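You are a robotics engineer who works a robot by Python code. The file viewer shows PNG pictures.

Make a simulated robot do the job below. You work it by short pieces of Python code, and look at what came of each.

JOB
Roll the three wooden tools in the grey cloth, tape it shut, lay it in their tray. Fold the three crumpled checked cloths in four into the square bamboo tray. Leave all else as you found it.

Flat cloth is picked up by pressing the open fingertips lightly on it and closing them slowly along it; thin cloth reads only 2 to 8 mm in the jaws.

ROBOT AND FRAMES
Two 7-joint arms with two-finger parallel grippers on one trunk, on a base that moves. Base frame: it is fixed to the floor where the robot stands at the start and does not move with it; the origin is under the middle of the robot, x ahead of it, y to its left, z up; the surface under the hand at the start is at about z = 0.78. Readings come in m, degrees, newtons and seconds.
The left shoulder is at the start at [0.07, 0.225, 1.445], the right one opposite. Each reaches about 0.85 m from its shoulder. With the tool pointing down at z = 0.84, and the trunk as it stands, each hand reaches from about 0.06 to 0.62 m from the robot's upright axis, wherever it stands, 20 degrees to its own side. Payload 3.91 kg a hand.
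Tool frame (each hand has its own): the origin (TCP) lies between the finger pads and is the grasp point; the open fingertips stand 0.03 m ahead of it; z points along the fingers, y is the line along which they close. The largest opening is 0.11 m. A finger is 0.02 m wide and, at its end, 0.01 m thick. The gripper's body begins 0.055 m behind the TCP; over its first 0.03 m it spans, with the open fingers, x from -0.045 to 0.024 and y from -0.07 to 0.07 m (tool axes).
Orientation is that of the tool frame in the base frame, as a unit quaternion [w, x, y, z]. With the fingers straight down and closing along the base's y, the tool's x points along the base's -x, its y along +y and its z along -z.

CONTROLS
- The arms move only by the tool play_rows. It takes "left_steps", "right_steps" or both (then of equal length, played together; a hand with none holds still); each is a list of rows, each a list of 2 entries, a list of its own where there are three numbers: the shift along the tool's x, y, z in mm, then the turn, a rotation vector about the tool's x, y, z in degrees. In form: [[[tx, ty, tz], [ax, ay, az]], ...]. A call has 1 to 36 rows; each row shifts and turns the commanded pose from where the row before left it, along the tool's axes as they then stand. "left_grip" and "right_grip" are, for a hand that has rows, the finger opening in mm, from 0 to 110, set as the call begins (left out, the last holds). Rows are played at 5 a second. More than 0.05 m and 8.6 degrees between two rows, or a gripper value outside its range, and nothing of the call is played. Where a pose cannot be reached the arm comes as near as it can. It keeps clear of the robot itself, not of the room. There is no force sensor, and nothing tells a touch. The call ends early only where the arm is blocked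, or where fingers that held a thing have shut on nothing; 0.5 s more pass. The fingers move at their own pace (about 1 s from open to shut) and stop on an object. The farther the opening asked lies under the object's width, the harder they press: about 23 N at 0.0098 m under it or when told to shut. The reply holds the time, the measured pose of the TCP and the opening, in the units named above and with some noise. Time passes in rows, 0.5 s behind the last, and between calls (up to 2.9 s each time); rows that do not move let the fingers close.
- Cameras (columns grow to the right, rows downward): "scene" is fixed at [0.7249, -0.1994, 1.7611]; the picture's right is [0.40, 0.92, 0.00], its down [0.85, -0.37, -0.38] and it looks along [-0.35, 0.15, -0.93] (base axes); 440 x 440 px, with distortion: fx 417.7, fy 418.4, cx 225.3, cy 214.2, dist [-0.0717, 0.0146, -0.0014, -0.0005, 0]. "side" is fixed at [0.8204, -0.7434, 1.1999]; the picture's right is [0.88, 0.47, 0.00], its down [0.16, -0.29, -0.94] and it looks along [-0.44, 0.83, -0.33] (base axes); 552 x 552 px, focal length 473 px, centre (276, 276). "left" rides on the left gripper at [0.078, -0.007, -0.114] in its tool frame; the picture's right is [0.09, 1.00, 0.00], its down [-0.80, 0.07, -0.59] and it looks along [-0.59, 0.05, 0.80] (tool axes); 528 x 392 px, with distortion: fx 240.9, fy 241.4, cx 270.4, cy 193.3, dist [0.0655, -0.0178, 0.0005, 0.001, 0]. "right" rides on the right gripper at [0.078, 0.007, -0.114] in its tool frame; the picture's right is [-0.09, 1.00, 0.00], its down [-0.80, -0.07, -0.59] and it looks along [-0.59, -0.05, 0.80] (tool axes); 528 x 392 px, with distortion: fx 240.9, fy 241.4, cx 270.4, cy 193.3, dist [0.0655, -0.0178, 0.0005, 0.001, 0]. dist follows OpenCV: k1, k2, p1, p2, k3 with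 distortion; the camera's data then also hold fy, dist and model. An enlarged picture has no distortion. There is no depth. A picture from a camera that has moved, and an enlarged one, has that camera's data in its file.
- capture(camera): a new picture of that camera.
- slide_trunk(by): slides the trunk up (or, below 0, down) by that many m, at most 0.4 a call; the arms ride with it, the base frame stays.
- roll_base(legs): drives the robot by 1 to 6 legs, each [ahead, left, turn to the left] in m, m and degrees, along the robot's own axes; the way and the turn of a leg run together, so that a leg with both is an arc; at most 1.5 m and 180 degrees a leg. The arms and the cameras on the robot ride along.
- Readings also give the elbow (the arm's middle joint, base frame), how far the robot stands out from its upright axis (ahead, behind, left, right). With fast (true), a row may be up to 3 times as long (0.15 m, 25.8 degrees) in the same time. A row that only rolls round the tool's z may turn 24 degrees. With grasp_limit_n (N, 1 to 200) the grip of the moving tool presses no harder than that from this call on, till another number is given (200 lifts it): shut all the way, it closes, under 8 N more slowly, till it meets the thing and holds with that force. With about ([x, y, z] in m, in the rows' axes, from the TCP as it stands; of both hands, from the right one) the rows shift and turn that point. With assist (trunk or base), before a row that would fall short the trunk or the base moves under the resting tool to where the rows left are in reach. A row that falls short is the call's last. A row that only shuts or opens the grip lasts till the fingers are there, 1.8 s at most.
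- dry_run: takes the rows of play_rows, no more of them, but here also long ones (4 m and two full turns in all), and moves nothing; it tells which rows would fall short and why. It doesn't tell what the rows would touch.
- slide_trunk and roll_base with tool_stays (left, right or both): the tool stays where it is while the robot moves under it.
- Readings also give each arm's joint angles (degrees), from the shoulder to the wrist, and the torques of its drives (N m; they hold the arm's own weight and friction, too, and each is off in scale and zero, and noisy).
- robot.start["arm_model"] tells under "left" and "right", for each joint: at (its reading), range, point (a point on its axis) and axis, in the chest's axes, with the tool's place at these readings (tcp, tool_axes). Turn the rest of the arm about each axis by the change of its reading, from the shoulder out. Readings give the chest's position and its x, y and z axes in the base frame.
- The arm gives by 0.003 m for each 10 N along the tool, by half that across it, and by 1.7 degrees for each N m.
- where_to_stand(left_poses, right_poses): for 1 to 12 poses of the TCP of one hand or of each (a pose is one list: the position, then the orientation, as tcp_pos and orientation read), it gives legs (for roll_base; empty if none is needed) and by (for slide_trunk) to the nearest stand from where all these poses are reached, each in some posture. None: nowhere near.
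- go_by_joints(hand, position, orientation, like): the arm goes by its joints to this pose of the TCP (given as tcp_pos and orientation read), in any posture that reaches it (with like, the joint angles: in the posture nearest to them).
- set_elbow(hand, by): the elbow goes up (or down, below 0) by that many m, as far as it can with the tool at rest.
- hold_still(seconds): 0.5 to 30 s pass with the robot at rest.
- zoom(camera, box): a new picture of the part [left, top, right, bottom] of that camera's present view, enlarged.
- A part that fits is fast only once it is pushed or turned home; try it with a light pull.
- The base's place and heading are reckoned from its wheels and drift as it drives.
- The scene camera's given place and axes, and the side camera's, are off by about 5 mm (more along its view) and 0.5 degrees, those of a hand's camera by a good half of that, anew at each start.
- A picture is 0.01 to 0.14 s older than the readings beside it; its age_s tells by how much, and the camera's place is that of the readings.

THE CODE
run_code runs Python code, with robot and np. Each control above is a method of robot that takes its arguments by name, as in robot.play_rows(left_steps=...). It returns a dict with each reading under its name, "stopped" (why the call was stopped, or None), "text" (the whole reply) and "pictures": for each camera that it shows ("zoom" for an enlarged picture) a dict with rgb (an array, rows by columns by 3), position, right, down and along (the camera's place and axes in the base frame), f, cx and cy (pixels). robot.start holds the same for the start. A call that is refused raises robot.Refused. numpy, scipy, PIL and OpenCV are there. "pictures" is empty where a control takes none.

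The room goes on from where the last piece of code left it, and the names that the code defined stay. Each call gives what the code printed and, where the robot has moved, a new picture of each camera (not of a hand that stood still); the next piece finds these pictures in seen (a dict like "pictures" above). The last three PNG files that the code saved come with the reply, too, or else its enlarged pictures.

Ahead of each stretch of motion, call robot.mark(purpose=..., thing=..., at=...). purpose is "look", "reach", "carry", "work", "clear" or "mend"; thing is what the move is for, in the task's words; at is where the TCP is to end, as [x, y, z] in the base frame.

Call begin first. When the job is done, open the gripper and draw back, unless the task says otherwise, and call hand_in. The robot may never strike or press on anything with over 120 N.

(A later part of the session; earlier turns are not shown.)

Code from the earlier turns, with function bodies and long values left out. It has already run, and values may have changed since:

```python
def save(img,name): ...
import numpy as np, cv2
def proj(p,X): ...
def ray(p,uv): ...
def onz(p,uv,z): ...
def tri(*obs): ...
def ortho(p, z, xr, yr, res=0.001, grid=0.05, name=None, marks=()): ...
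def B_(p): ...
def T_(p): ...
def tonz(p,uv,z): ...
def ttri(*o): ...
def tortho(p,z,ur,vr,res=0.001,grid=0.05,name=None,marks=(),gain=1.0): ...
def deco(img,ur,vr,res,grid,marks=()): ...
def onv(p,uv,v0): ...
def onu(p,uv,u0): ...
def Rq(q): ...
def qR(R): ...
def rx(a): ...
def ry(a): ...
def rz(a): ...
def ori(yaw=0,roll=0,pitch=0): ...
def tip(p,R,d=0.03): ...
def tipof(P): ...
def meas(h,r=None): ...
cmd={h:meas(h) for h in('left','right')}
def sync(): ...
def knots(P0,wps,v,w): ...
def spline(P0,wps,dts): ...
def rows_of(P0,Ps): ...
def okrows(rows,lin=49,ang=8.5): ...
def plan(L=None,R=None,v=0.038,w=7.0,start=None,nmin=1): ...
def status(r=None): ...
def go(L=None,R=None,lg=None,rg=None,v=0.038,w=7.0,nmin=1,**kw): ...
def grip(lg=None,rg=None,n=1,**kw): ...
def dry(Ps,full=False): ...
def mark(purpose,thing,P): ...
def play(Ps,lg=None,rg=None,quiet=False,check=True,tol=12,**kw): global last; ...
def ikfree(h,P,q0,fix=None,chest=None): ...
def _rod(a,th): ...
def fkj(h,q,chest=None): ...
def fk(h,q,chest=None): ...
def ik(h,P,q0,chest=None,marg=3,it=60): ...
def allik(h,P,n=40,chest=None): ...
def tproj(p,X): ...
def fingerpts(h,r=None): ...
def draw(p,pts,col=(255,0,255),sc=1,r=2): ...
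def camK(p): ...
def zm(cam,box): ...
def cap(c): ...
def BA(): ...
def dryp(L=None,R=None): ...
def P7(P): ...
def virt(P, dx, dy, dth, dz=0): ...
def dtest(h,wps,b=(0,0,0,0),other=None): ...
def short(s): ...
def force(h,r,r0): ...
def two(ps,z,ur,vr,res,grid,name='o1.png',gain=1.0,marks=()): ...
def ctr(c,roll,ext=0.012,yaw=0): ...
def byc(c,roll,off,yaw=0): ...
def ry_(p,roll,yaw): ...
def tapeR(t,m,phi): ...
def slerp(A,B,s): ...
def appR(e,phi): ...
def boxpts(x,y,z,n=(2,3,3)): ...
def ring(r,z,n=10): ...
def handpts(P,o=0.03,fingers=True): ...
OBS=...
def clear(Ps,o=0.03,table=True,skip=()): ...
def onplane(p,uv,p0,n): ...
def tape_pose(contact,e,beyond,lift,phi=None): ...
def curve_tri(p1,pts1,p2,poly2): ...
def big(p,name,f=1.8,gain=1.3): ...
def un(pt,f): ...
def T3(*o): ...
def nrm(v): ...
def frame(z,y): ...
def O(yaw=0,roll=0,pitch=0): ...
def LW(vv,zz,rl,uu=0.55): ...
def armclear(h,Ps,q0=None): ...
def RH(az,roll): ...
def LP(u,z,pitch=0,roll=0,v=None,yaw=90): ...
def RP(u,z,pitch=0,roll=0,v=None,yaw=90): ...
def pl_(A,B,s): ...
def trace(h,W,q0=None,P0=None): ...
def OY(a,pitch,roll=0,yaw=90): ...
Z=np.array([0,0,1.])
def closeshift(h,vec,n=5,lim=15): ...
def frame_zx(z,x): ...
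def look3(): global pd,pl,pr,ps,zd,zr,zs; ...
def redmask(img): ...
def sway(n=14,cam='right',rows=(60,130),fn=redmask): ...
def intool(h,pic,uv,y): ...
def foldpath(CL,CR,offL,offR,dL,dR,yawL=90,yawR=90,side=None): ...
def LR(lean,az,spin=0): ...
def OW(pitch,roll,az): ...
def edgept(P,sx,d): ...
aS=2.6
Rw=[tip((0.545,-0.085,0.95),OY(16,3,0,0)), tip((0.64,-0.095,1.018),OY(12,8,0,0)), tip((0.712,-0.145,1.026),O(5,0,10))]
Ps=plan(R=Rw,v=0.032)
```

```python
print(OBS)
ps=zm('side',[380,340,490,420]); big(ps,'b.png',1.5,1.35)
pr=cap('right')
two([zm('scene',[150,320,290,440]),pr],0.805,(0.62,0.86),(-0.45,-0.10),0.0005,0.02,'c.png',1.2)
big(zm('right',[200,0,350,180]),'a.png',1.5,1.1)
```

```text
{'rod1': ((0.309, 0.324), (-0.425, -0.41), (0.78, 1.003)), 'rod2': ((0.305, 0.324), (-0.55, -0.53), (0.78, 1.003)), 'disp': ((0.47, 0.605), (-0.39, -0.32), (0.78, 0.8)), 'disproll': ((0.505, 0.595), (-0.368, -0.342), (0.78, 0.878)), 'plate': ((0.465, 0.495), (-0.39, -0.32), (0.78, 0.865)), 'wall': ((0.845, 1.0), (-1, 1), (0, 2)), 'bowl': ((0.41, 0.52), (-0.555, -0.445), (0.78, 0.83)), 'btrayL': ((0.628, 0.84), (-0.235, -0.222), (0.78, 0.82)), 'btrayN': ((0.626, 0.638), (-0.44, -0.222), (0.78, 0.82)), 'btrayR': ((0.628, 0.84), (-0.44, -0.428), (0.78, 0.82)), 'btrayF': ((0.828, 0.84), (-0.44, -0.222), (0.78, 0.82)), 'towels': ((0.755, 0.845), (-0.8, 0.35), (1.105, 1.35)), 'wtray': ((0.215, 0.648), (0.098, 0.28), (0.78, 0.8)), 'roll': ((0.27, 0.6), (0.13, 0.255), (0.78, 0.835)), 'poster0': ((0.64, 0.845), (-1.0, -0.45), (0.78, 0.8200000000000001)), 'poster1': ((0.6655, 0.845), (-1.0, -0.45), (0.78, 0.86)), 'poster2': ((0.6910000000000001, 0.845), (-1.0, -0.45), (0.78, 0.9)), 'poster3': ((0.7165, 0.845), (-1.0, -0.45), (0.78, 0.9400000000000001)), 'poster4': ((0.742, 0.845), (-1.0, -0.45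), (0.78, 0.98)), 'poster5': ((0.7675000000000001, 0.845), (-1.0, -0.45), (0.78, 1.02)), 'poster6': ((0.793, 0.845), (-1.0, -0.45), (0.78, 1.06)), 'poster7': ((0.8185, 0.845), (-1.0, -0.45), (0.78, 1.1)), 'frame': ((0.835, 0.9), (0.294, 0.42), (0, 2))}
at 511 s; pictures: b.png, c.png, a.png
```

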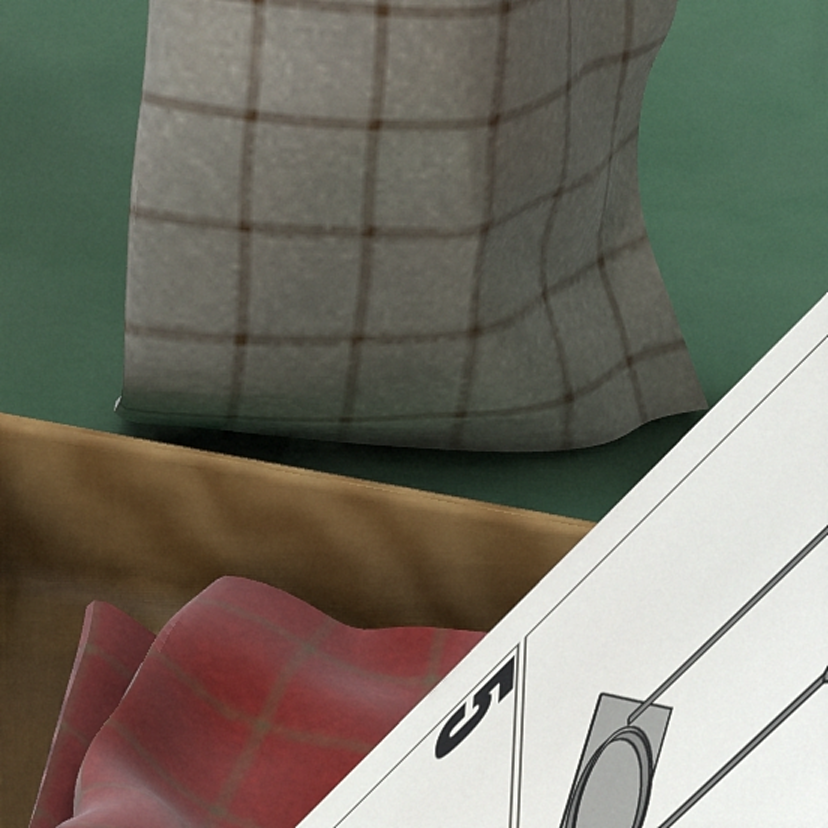

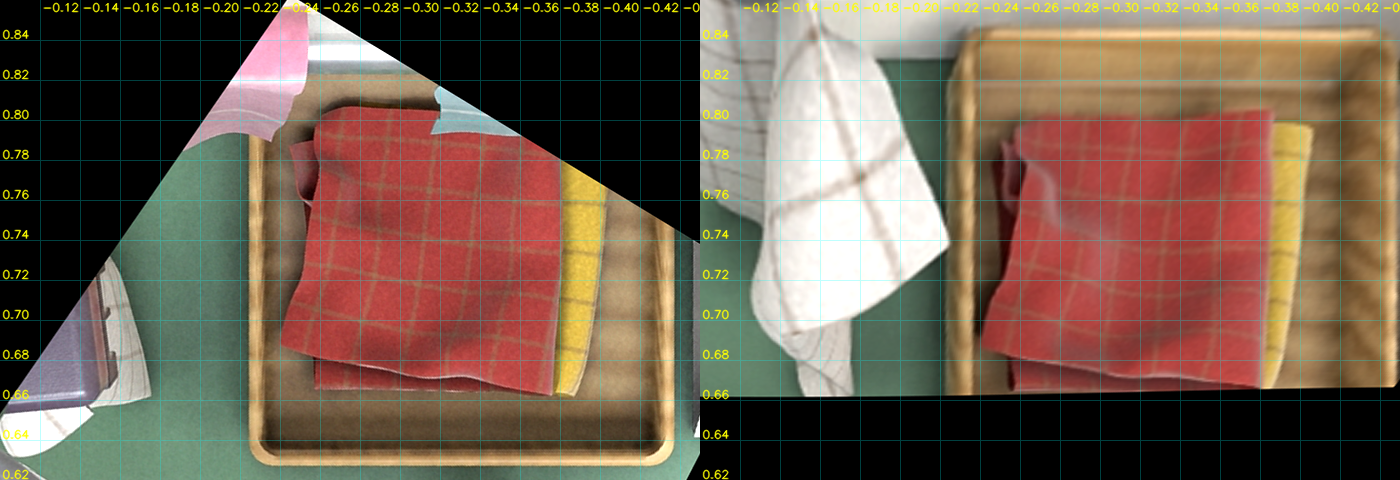

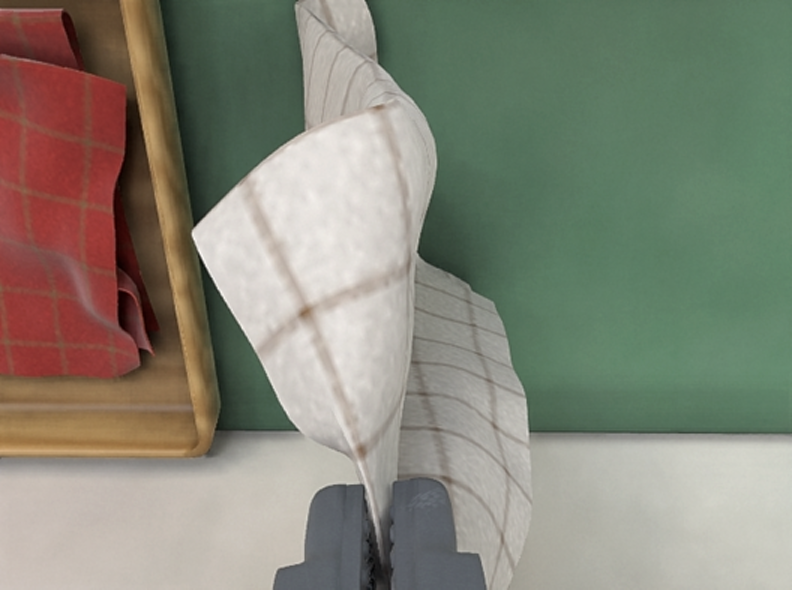

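```python
Rw=[tip((0.719,-0.235,1.013),O(3,0,13)), tip((0.726,-0.32,0.987),O(1,-2,13)), tip((0.727,-0.384,0.956),O(0,-6,12))+(0.022,)]
Ps=plan(R=Rw,v=0.028); clear(Ps,0.005); armclear('right',Ps['right']); print(len(Ps['right']))
print(dtest('right',[w[:2] for w in Rw]))
```

```text
clear mm {'right': {'towels': 2, 'bodyz': 246}}
right forearm clear mm {'towels': 14} q end [  97.   41. -118.   86.  -63.   -6.  135.] 0.1
11
ok
at 511 s; pictures: scene, side
```

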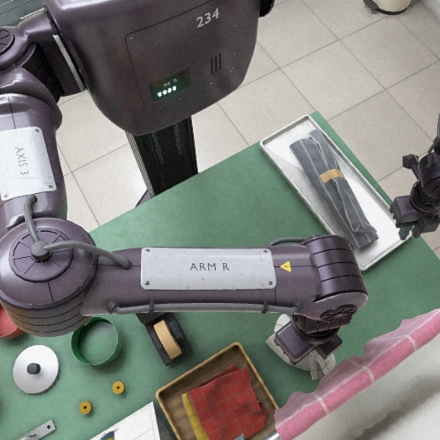

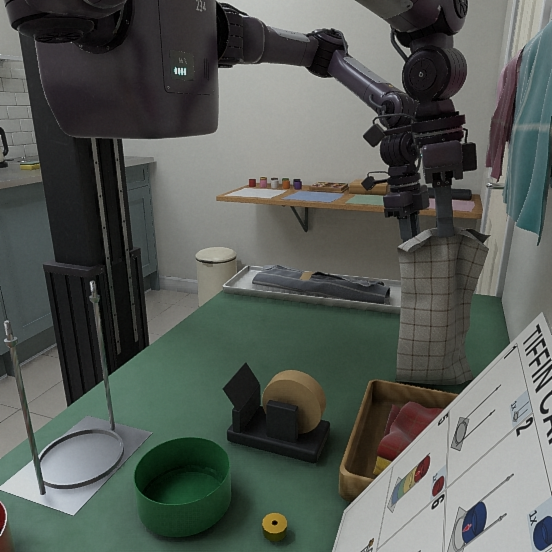

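```python
Rw=[tip((0.713,-0.235,1.012),O(3,0,13)), tip((0.722,-0.32,0.985),O(1,-2,14)), tip((0.727,-0.384,0.955),O(0,-6,13))+(0.022,)]
Ps=plan(R=Rw,v=0.028); clear(Ps,0.005); armclear('right',Ps['right'])
mark('carry','white checked cloth',Rw[-1])
play(Ps)
big(zm('side',[335,300,505,495]),'b.png',1.4,1.3)
pr=cap('right')
big(pr,'a.png',1.8,1.0)
two([zm('scene',[150,320,290,440]),pr],0.812,(0.62,0.86),(-0.45,-0.16),0.0005,0.02,'c.png',1.1)
```

```text
clear mm {'right': {'towels': 6, 'bodyz': 245}}
right forearm clear mm {'towels': 17} q end [  96.   41. -118.   87.  -62.   -7.  135.] 0.1
  left tip [0.645  0.2043 0.9043] err mm [ 0.2 -0.7 -0.6] deg [ 0.1  0.2 -0. ] open 19.8 elb [0.38 0.36 1.32] q [  90   62 -117  101  -54  -12  101]
  right tip [ 0.7263 -0.3838  0.9553] err mm [-0.8  0.2  0.3] deg [ 0.1 -0.2  0.1] open 4.2 elb [ 0.46 -0.53  1.36] q [  97   42 -118   89  -62   -8  136]
  t 513.9 chest [0.1756, -0.094, 1.3349] stopped None
at 514 s; pictures: scene, right, side, b.png, a.png, c.png
```

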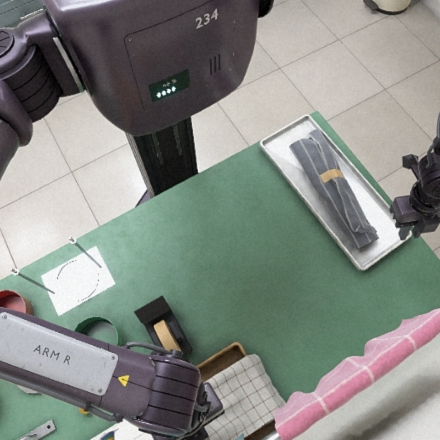

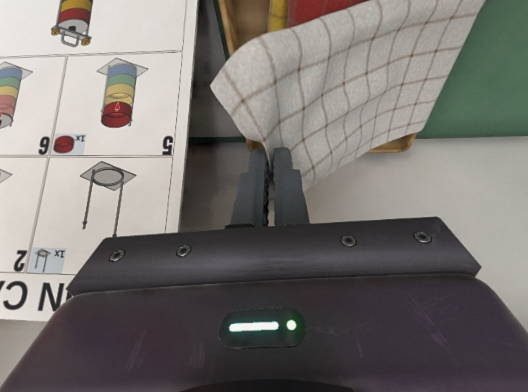

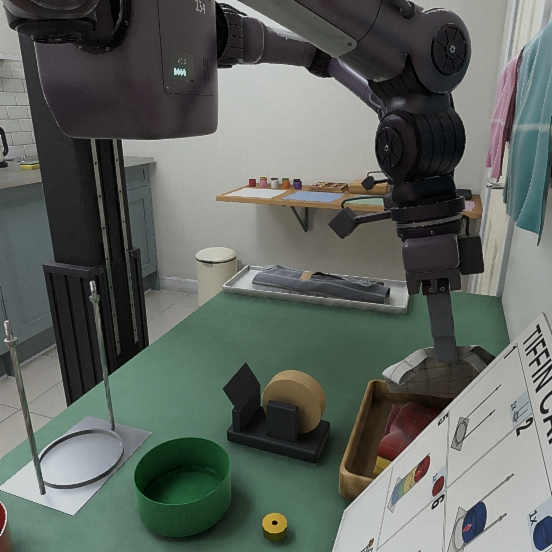

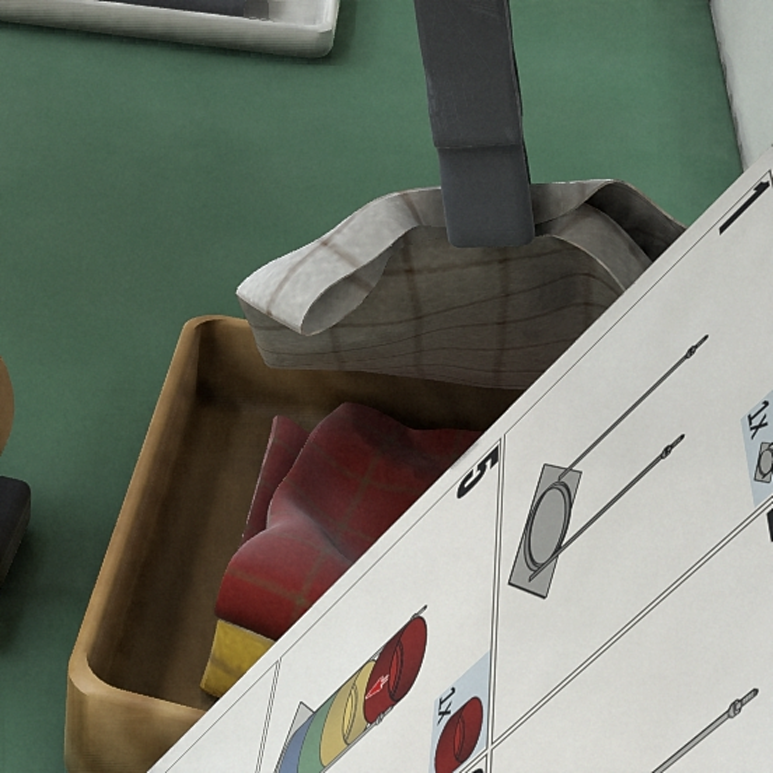

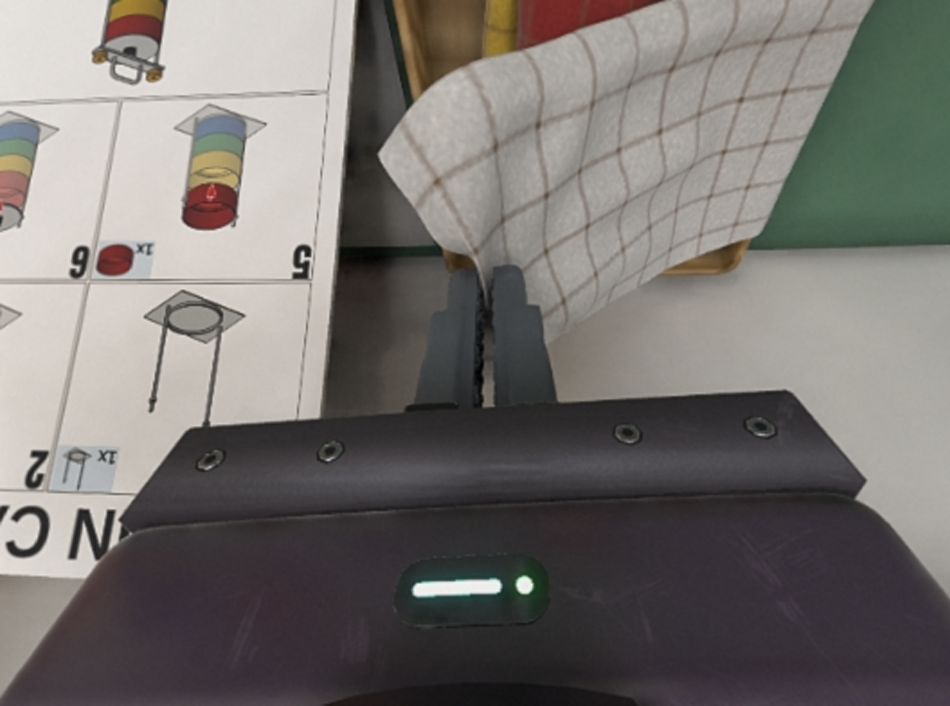

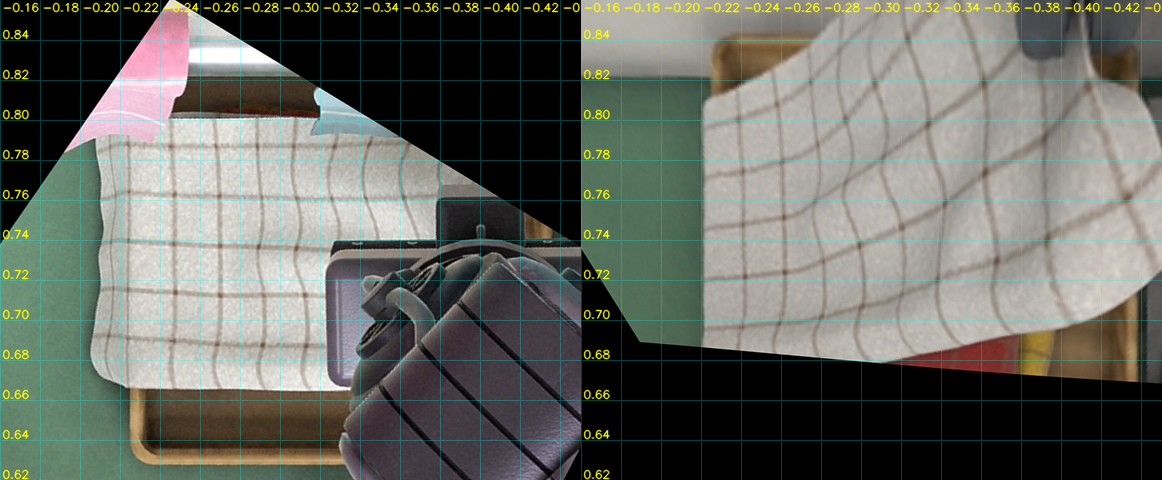

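```python
Rw=[tip((0.724,-0.416,0.955),O(2,-13,13))+(0.012,)]
Ps=plan(R=Rw,v=0.02); clear(Ps,0.005); armclear('right',Ps['right'])
print(dtest('right',[w[:2] for w in Rw]))
```

```text
clear mm {'right': {'towels': 9, 'poster3': 26, 'poster4': 24, 'poster5': 40, 'bodyz': 234}}
right forearm clear mm {'towels': 18} q end [  98.   40. -121.   87.  -65.  -11.  133.] 0.1
ok
at 514 s; pictures: scene, side
```

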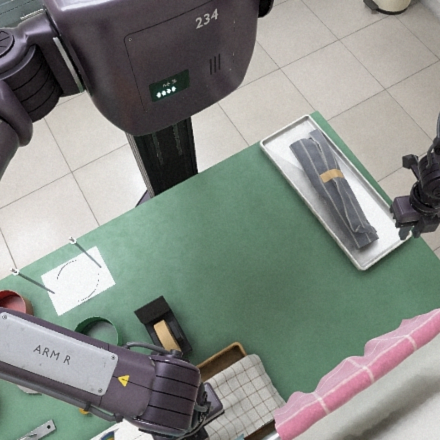

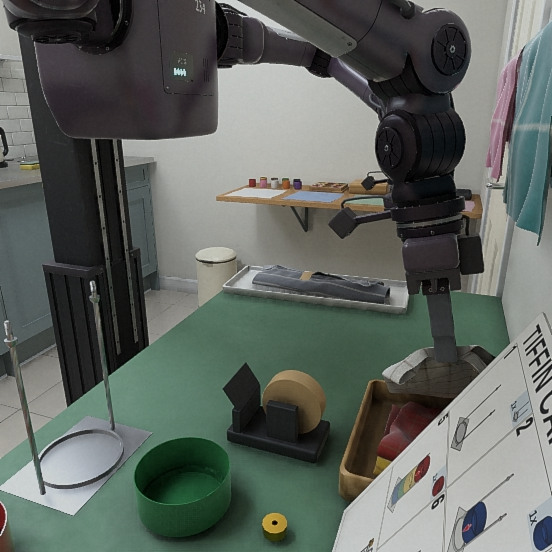

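```python
mark('carry','white checked cloth',Rw[-1])
play(Ps)
big(zm('side',[335,300,505,495]),'b.png',1.4,1.3)
pr=cap('right')
big(pr,'a.png',1.8,1.0)
two([zm('scene',[150,320,290,440]),pr],0.812,(0.62,0.86),(-0.45,-0.16),0.0005,0.02,'c.png',1.1)
```

```text
left tip [0.645  0.2043 0.9042] err mm [ 0.2 -0.7 -0.7] deg [ 0.1  0.2 -0. ] open 19.8 elb [0.38 0.36 1.32] q [  90   62 -117  101  -54  -12  101]
  right tip [ 0.7231 -0.4156  0.9554] err mm [-0.9  0.5  0.4] deg [-0.2 -0.1  0.1] open 4.2 elb [ 0.46 -0.53  1.36] q [  98   41 -121   88  -65  -12  134]
  t 515.0 chest [0.1757, -0.094, 1.3349] stopped None
at 515 s; pictures: scene, right, side, b.png, a.png, c.png
```

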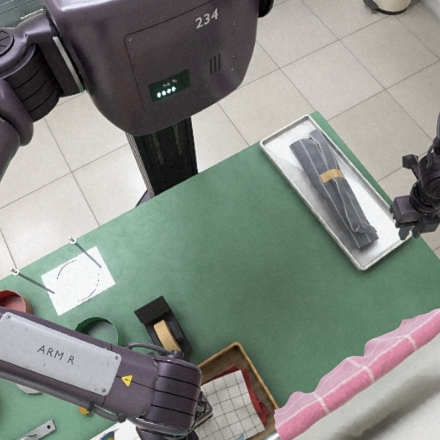

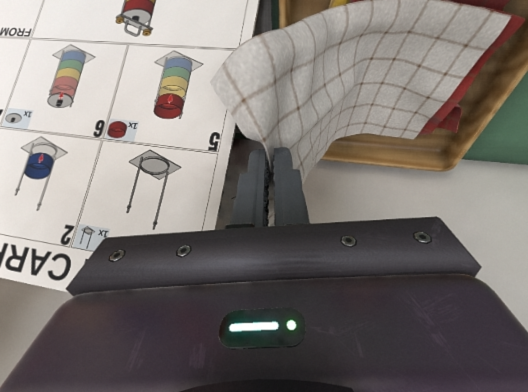

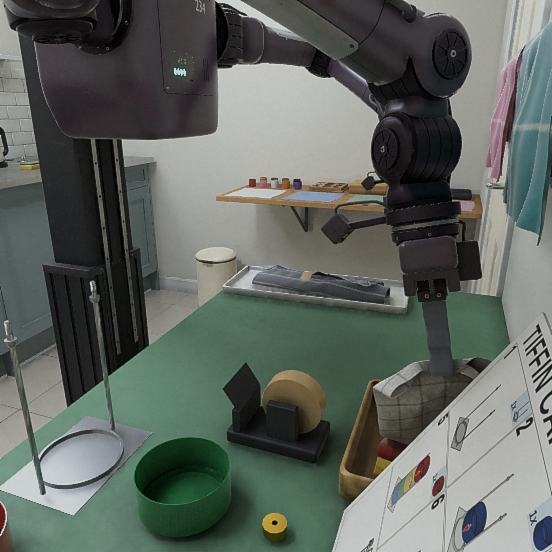

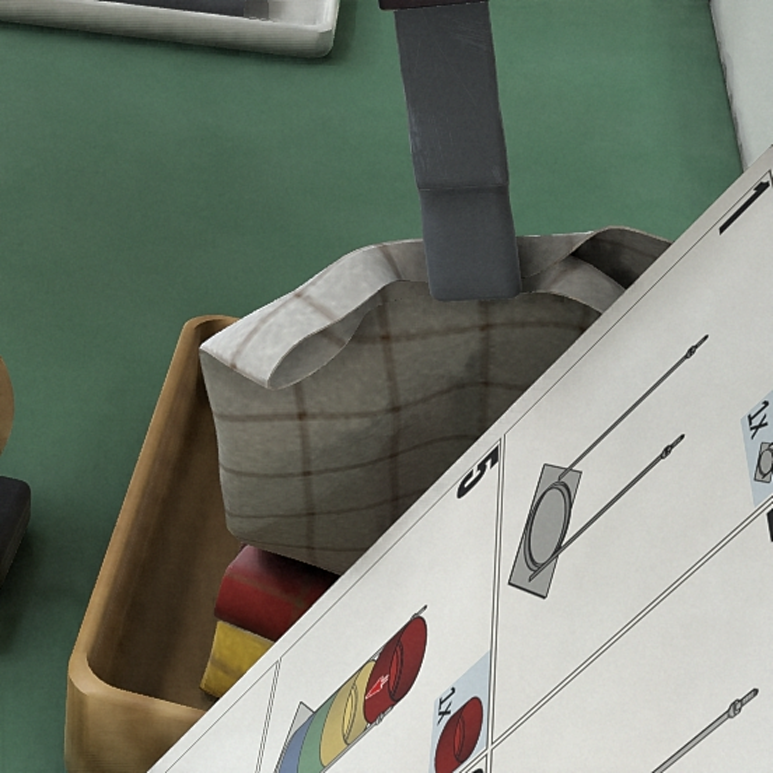

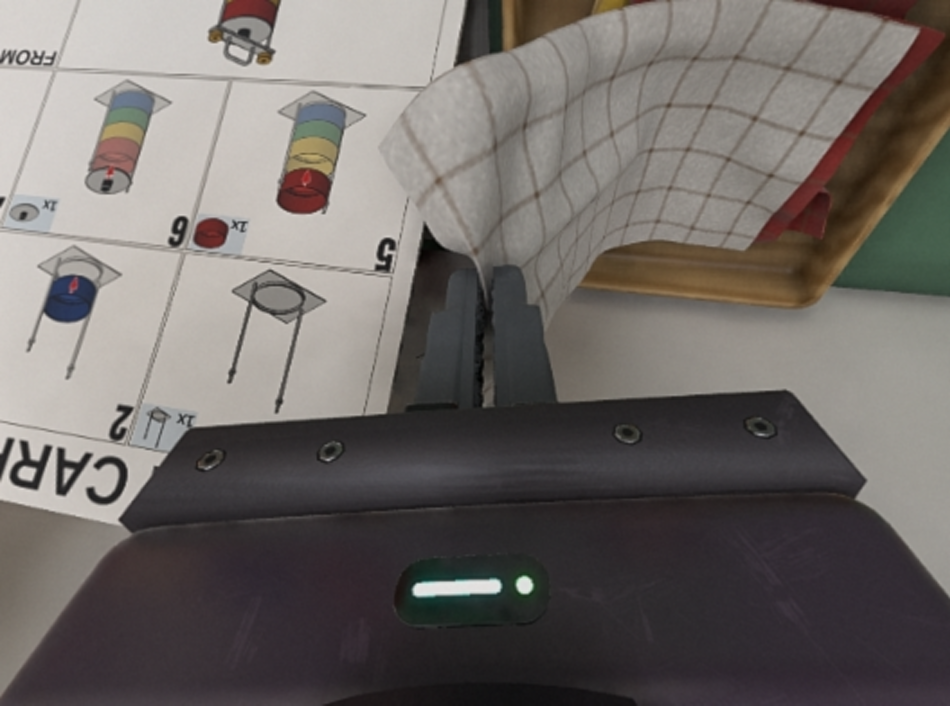

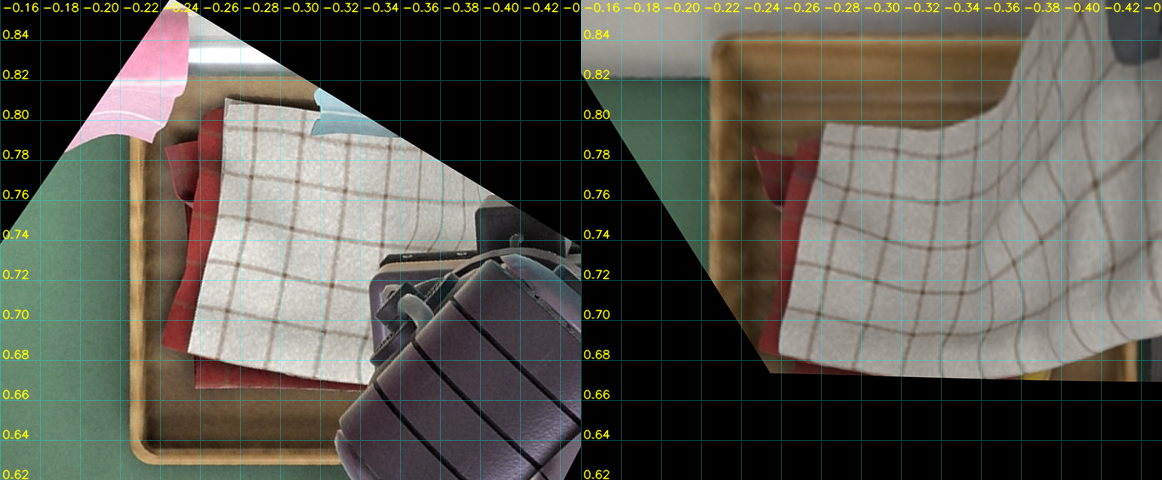

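```python
pS=zm('scene',[185,355,275,440]); pR=zm('right',[310,0,528,160])
big(pS,'a.png',1.6,1.15); big(pR,'b.png',1.6,1.3)
print(pS['rgb'].shape,pR['rgb'].shape)
two([pS,pR],0.805,(0.66,0.83),(-0.38,-0.23),0.00025,0.01,'c.png',1.15)
```

```text
(440, 440, 3) (393, 528, 3)
at 515 s; pictures: a.png, b.png, c.png
```

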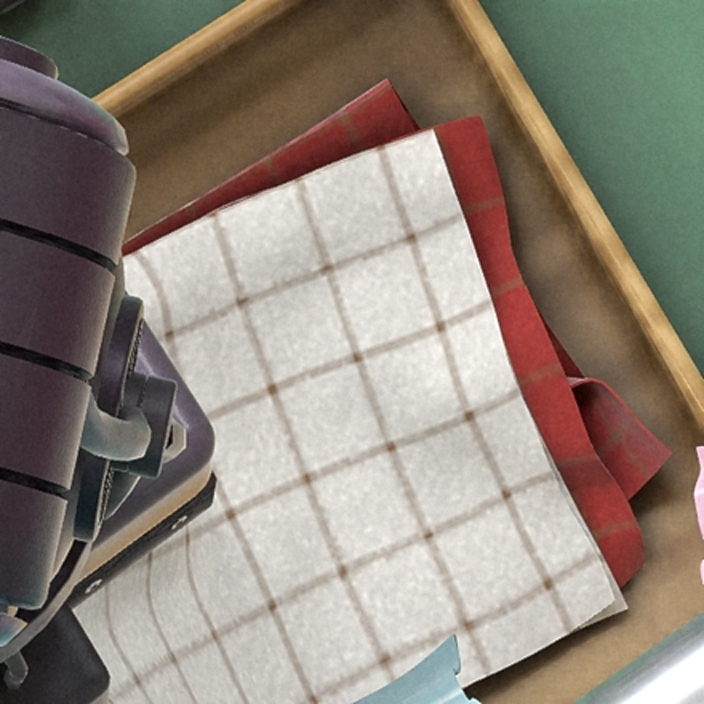

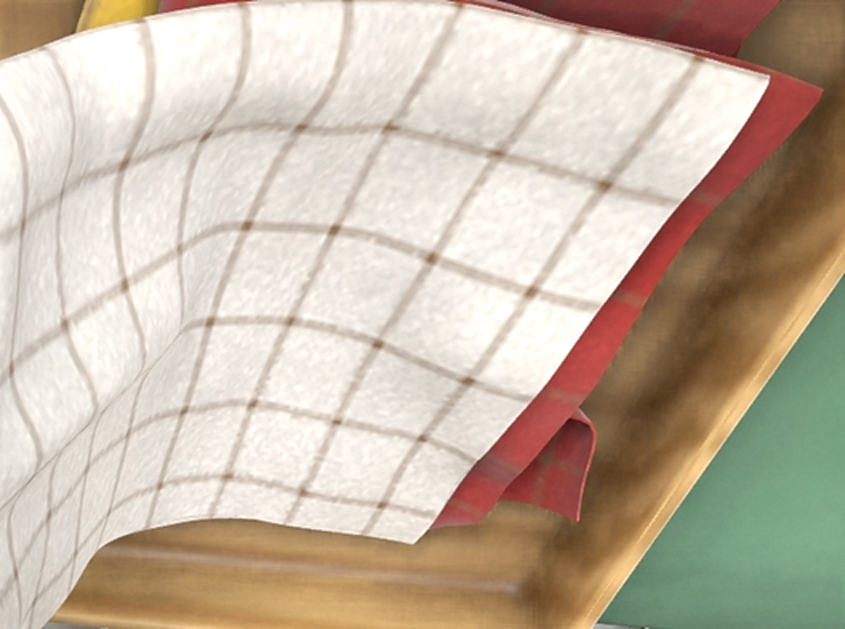

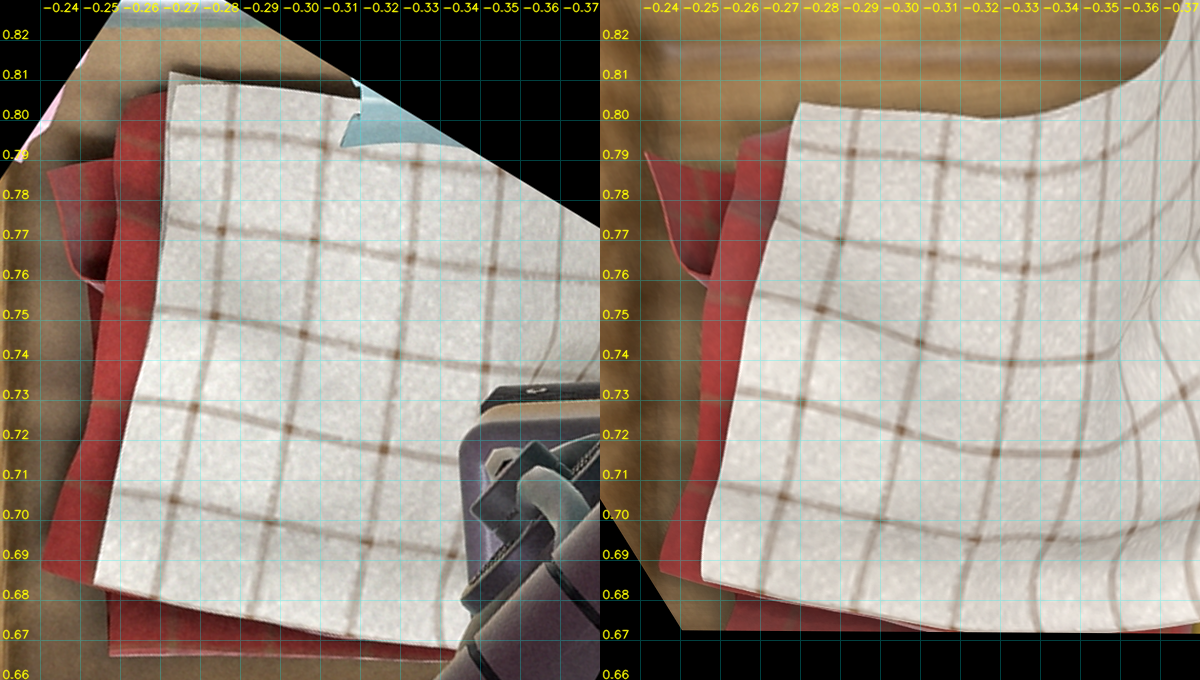

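```python
prs={'cornerN':((433,129),(769,76)),'cornerF':((617,601),(414,543)),
'a1':((413,239),(605,185)),'a2':((441,327),(531,292)),'a3':((470,415),(469,381)),'a4':((507,495),(423,438)),'a5':((549,584),(381,506)),
'b1':((327,269),(497,153)),'b2':((358,358),(431,258)),'b3':((391,447),(378,344)),'b4':((429,536),(338,422)),
'c1':((242,301),(391,128)),'c2':((272,389),(334,231)),'c3':((308,480),(291,321)),'c4':((343,571),(253,404)),
'd1':((169,334),(301,128)),'d3':((229,514),(209,323))}
for k,(q1,q2) in prs.items():
    print(k,end=' '); r=T3((pS,q1,1.6),(pR,q2,1.6)); print(r)
```

```text
cornerN (array([ 0.6851, -0.2536,  0.8015]), [1.0, 1.0])
cornerF (array([ 0.8114, -0.2746,  0.794 ]), [1.1, 1.1])
a1 (array([ 0.7063, -0.2736,  0.8013]), [0.9, 0.9])
a2 (array([ 0.7293, -0.2791,  0.8039]), [1.0, 1.0])
a3 (array([ 0.7518, -0.2842,  0.8055]), [1.1, 1.1])
a4 (array([ 0.7741, -0.286 ,  0.7965]), [1.0, 1.0])
a5 (array([ 0.7985, -0.2883,  0.7946]), [1.4, 1.4])
b1 (array([ 0.7005, -0.2981,  0.8008]), [0.9, 0.9])
b2 (array([ 0.7242, -0.3027,  0.7993]), [1.1, 1.1])
b3 (array([ 0.7477, -0.3067,  0.7966]), [1.0, 1.0])
b4 (array([ 0.7715, -0.3094,  0.7956]), [0.9, 0.9])
c1 (array([ 0.6952, -0.3224,  0.8031]), [1.0, 1.0])
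c2 (array([ 0.7184, -0.3269,  0.8002]), [1.1, 1.1])
c3 (array([ 0.7427, -0.3302,  0.7968]), [0.9, 0.9])
c4 (array([ 0.7665, -0.3337,  0.7978]), [1.1, 1.1])
d1 (array([ 0.6918, -0.3432,  0.8152]), [1.0, 1.0])
d3 (array([ 0.738 , -0.3522,  0.8101]), [1.1, 1.1])
at 515 s; pictures: none, as the robot has not moved
```

```python
aT=-9.0
nT=np.array([-np.sin(np.radians(aT)),np.cos(np.radians(aT)),0]); dT=np.array([nT[1],-nT[0],0])
E=np.array([0.7455,-0.3025,0.811])
Rw=[tip((0.729,-0.400,0.912),OY(-2,12,-12,0)), tip((0.736,-0.356,0.882),OY(-5,11,-12,0)), tip((0.742,-0.319,0.843),OY(-8,9,-10,0)), tip(E,OY(aT,8,-6,0))+(0.016,)]
Ps=plan(R=Rw,v=0.024); clear(Ps,0.005); armclear('right',Ps['right']); print(len(Ps['right']))
print(dtest('right',[w[:2] for w in Rw]+[tip(E+0.036*nT,OY(aT,8,10,0))]))
```

```text
clear mm {'right': {'towels': 0, 'poster2': 39, 'poster3': 26, 'poster4': 27, 'poster5': 34, 'bodyz': 104}}
right forearm clear mm {'towels': -3} q end [  76.   14. -118.   52.  -57.   -3.  141.] 0.1
10
ok
at 515 s; pictures: scene, side
```

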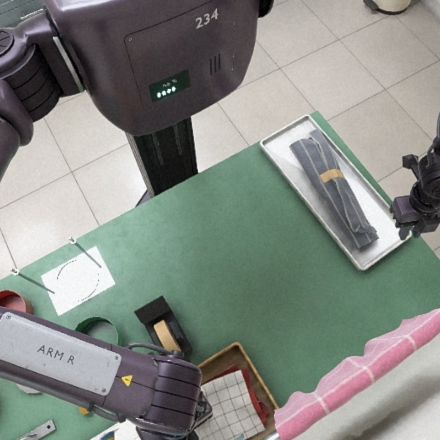

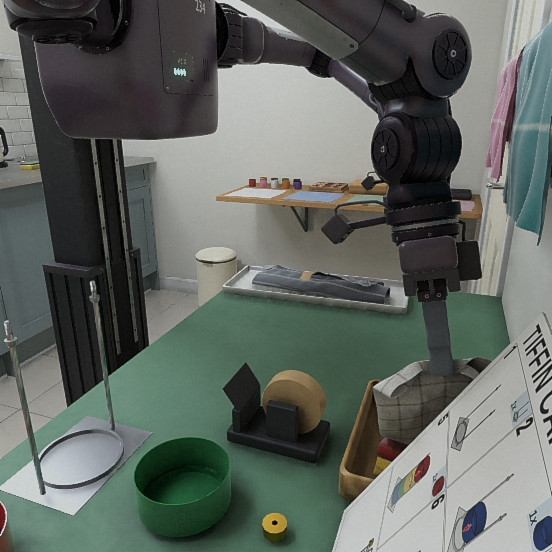

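```python
for pit in ((15,15,14,12),(16,17,15,13)):
    Rw=[tip((0.728,-0.400,0.912),OY(-2,pit[0],-11,0)), tip((0.735,-0.356,0.882),OY(-5,pit[1],-9,0)), tip((0.742,-0.319,0.843),OY(-8,pit[2],-7,0)), tip(E+0.001*Z,OY(aT,pit[3],-4,0))+(0.016,)]
    Ps=plan(R=Rw,v=0.024); clear(Ps,0.005); armclear('right',Ps['right']); print(len(Ps['right']))
    print(dtest('right',[w[:2] for w in Rw]+[tip(E+0.036*nT,OY(aT,12,10,0))]))
```

```text
clear mm {'right': {'towels': 8, 'poster2': 39, 'poster3': 25, 'poster4': 27, 'poster5': 40, 'bodyz': 105}}
right forearm clear mm {'towels': 15} q end [  77.   19. -117.   60.  -52.   -8.  143.] 0.1
10
ok
clear mm {'right': {'towels': 13, 'poster2': 39, 'poster3': 25, 'poster4': 27, 'bodyz': 104}}
right forearm clear mm {'towels': 21} q end [  77.   20. -117.   61.  -51.   -9.  144.] 0.1
10
ok
at 515 s; pictures: scene, side
```

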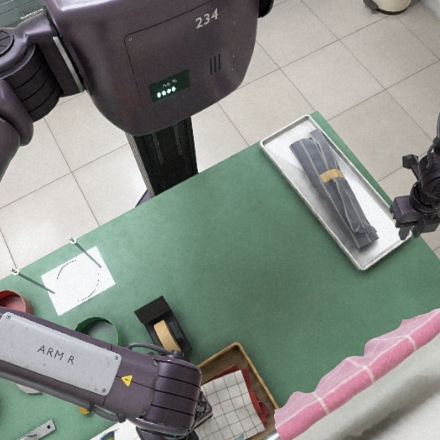

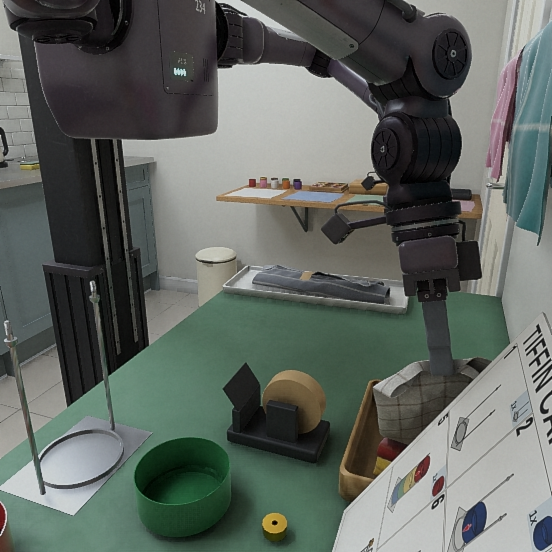

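```python
Rw=[tip((0.728,-0.400,0.912),OY(-2,15,-11,0)), tip((0.735,-0.356,0.882),OY(-5,15,-9,0)), tip((0.742,-0.319,0.843),OY(-8,13.5,-7,0)), tip(E+0.001*Z,OY(aT,10,-4,0))+(0.016,)]
Ps=plan(R=Rw,v=0.024); clear(Ps,0.005); armclear('right',Ps['right'])
mark('work','white checked cloth',Rw[-1])
play(Ps)
big(zm('side',[335,340,485,495]),'b.png',1.4,1.3)
pr=cap('right')
big(pr,'a.png',1.8,1.1)
two([zm('scene',[150,320,290,440]),pr],0.808,(0.62,0.86),(-0.45,-0.20),0.0005,0.02,'c.png',1.1)
```

```text
clear mm {'right': {'towels': 0, 'poster2': 39, 'poster3': 25, 'poster4': 27, 'poster5': 40, 'bodyz': 106}}
right forearm clear mm {'towels': 14} q end [  76.   18. -117.   57.  -54.   -5.  142.] 0.0
  left tip [0.645  0.2049 0.904 ] err mm [ 0.1 -0.2 -0.9] deg [ 0.1  0.2 -0. ] open 19.8 elb [0.38 0.36 1.33] q [  90   62 -117  101  -53  -12  101]
  right tip [ 0.7449 -0.3024  0.8128] err mm [-0.6  0.   0.8] deg [ 0.1 -0.   0.1] open 4.2 elb [ 0.51 -0.42  1.26] q [  77   19 -117   59  -54   -6  143]
  t 518.5 chest [0.1758, -0.0933, 1.336] stopped None
at 519 s; pictures: scene, right, side, b.png, a.png, c.png
```

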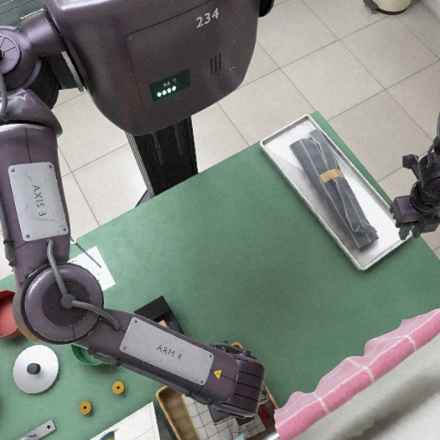

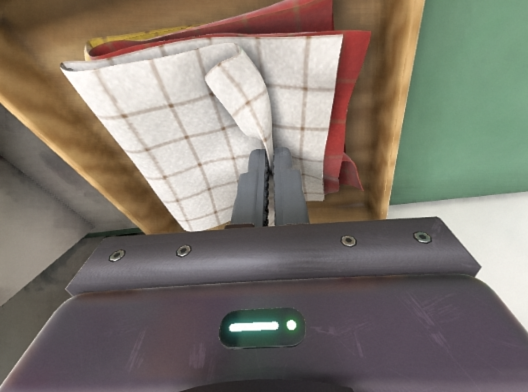

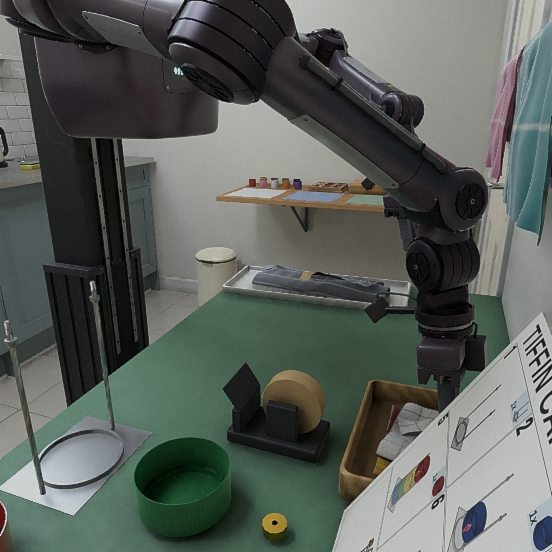

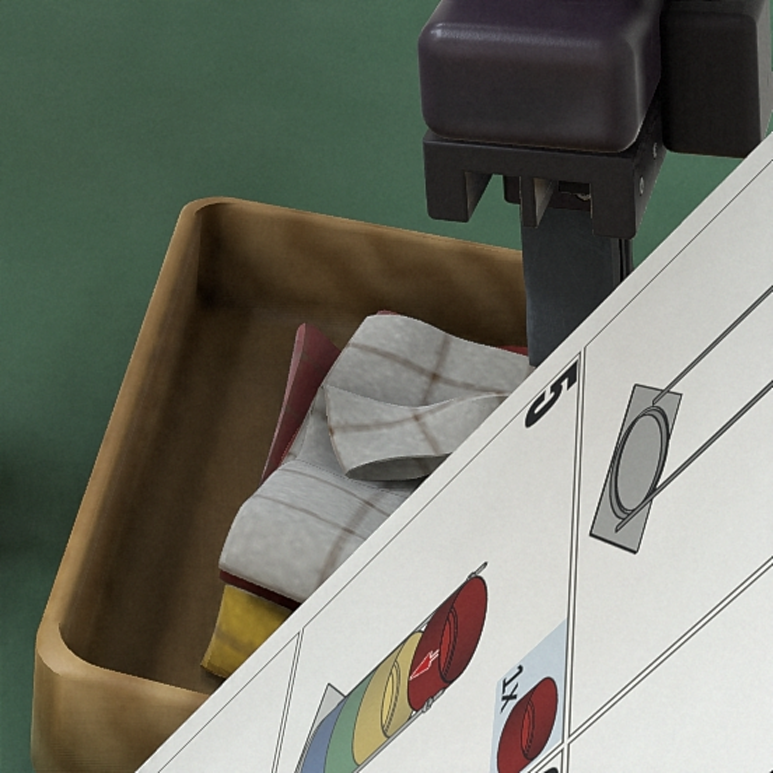

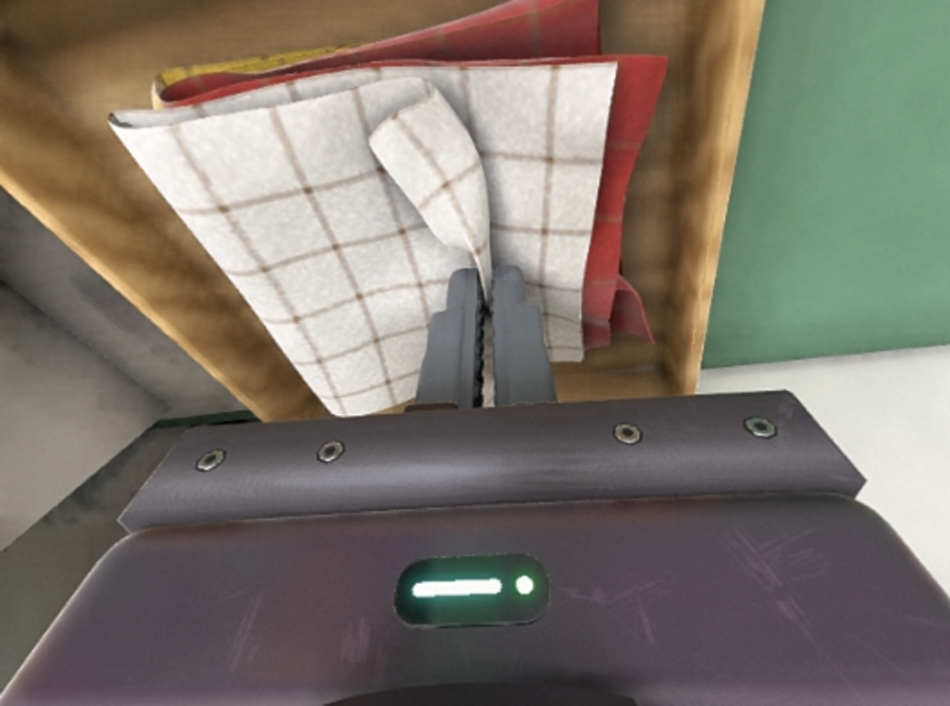

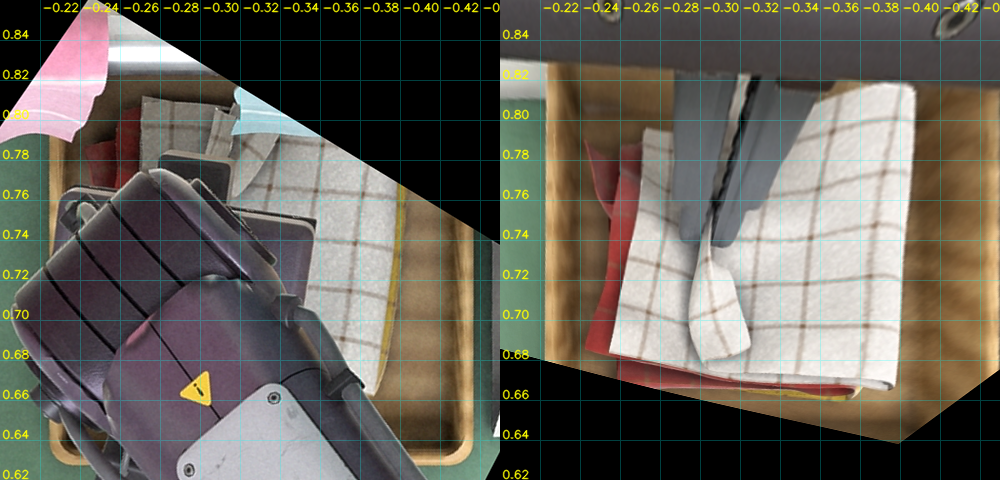

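```python
def outerpose(s,z,o,roll,pitch=10):
    R=OY(aT,pitch,roll,0); P=np.array([E[0],E[1],z])+s*nT
    y=R[:,1]*np.sign(R[:,1]@nT)
    return tip(P+y*o/2,R)
Pl=[outerpose(-0.002,0.8115,0.010,-2), outerpose(-0.002,0.8095,0.022,1), outerpose(0.000,0.808,0.022,4), outerpose(0.006,0.808,0.022,6),
    outerpose(0.014,0.8095,0.022,8), outerpose(0.022,0.812,0.022,9), outerpose(0.029,0.816,0.022,10)]
Ps={'right':Pl}; clear(Ps,0.022); print([np.round(tipof(P),4) for P in Pl]); print(okrows(rows_of(cmd['right'],Pl)))
armclear('right',Pl)
```

```text
clear mm {'right': {'btrayL': 6, 'towels': 0, 'bodyz': 100}}
[array([ 0.746 , -0.2995,  0.8113]), array([ 0.7469, -0.2936,  0.8097]), array([ 0.7472, -0.2917,  0.8088]), array([ 0.7481, -0.2858,  0.8091]), array([ 0.7494, -0.2779,  0.811 ]), array([ 0.7506, -0.27  ,  0.8137]), array([ 0.7517, -0.2632,  0.8179])]
True
right forearm clear mm {'towels': 25} q end [  75.   24. -113.   62.  -44.   -1.  141.] 0.1
at 519 s; pictures: none, as the robot has not moved
```

```python
o=0.019
Pl=[outerpose(-0.002,0.8115,0.009,-2,11), outerpose(-0.002,0.8098,o,1,12), outerpose(0.000,0.8085,o,4,12.5), outerpose(0.006,0.8085,o,6,12.5),
    outerpose(0.014,0.810,o,8,12.5), outerpose(0.022,0.8125,o,9,12.5), outerpose(0.029,0.8165,o,10,12.5)]
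Ps={'right':Pl}; clear(Ps,o)
mark('work','white checked cloth',Pl[-1])
play(Ps,rg=19)
big(zm('side',[335,340,485,495]),'b.png',1.4,1.3)
pr=cap('right')
big(pr,'a.png',1.8,1.1)
two([zm('scene',[150,320,290,440]),pr],0.808,(0.62,0.86),(-0.45,-0.20),0.0005,0.02,'c.png',1.1)
```

```text
clear mm {'right': {'btrayL': 9, 'towels': 4, 'bodyz': 99}}
  left tip [0.645  0.2048 0.9042] err mm [ 0.1 -0.3 -0.7] deg [ 0.1  0.2 -0. ] open 19.8 elb [0.38 0.36 1.33] q [  90   62 -117  101  -53  -12  101]
  right tip [ 0.7506 -0.2648  0.8191] err mm [-1.  -0.2  0.9] deg [ 0.  -0.2 -0. ] open 19.0 elb [ 0.49 -0.46  1.26] q [  76   26 -114   67  -41   -5  142]
  t 520.5 chest [0.1756, -0.0934, 1.3363] stopped None
at 521 s; pictures: scene, right, side, b.png, a.png, c.png
```

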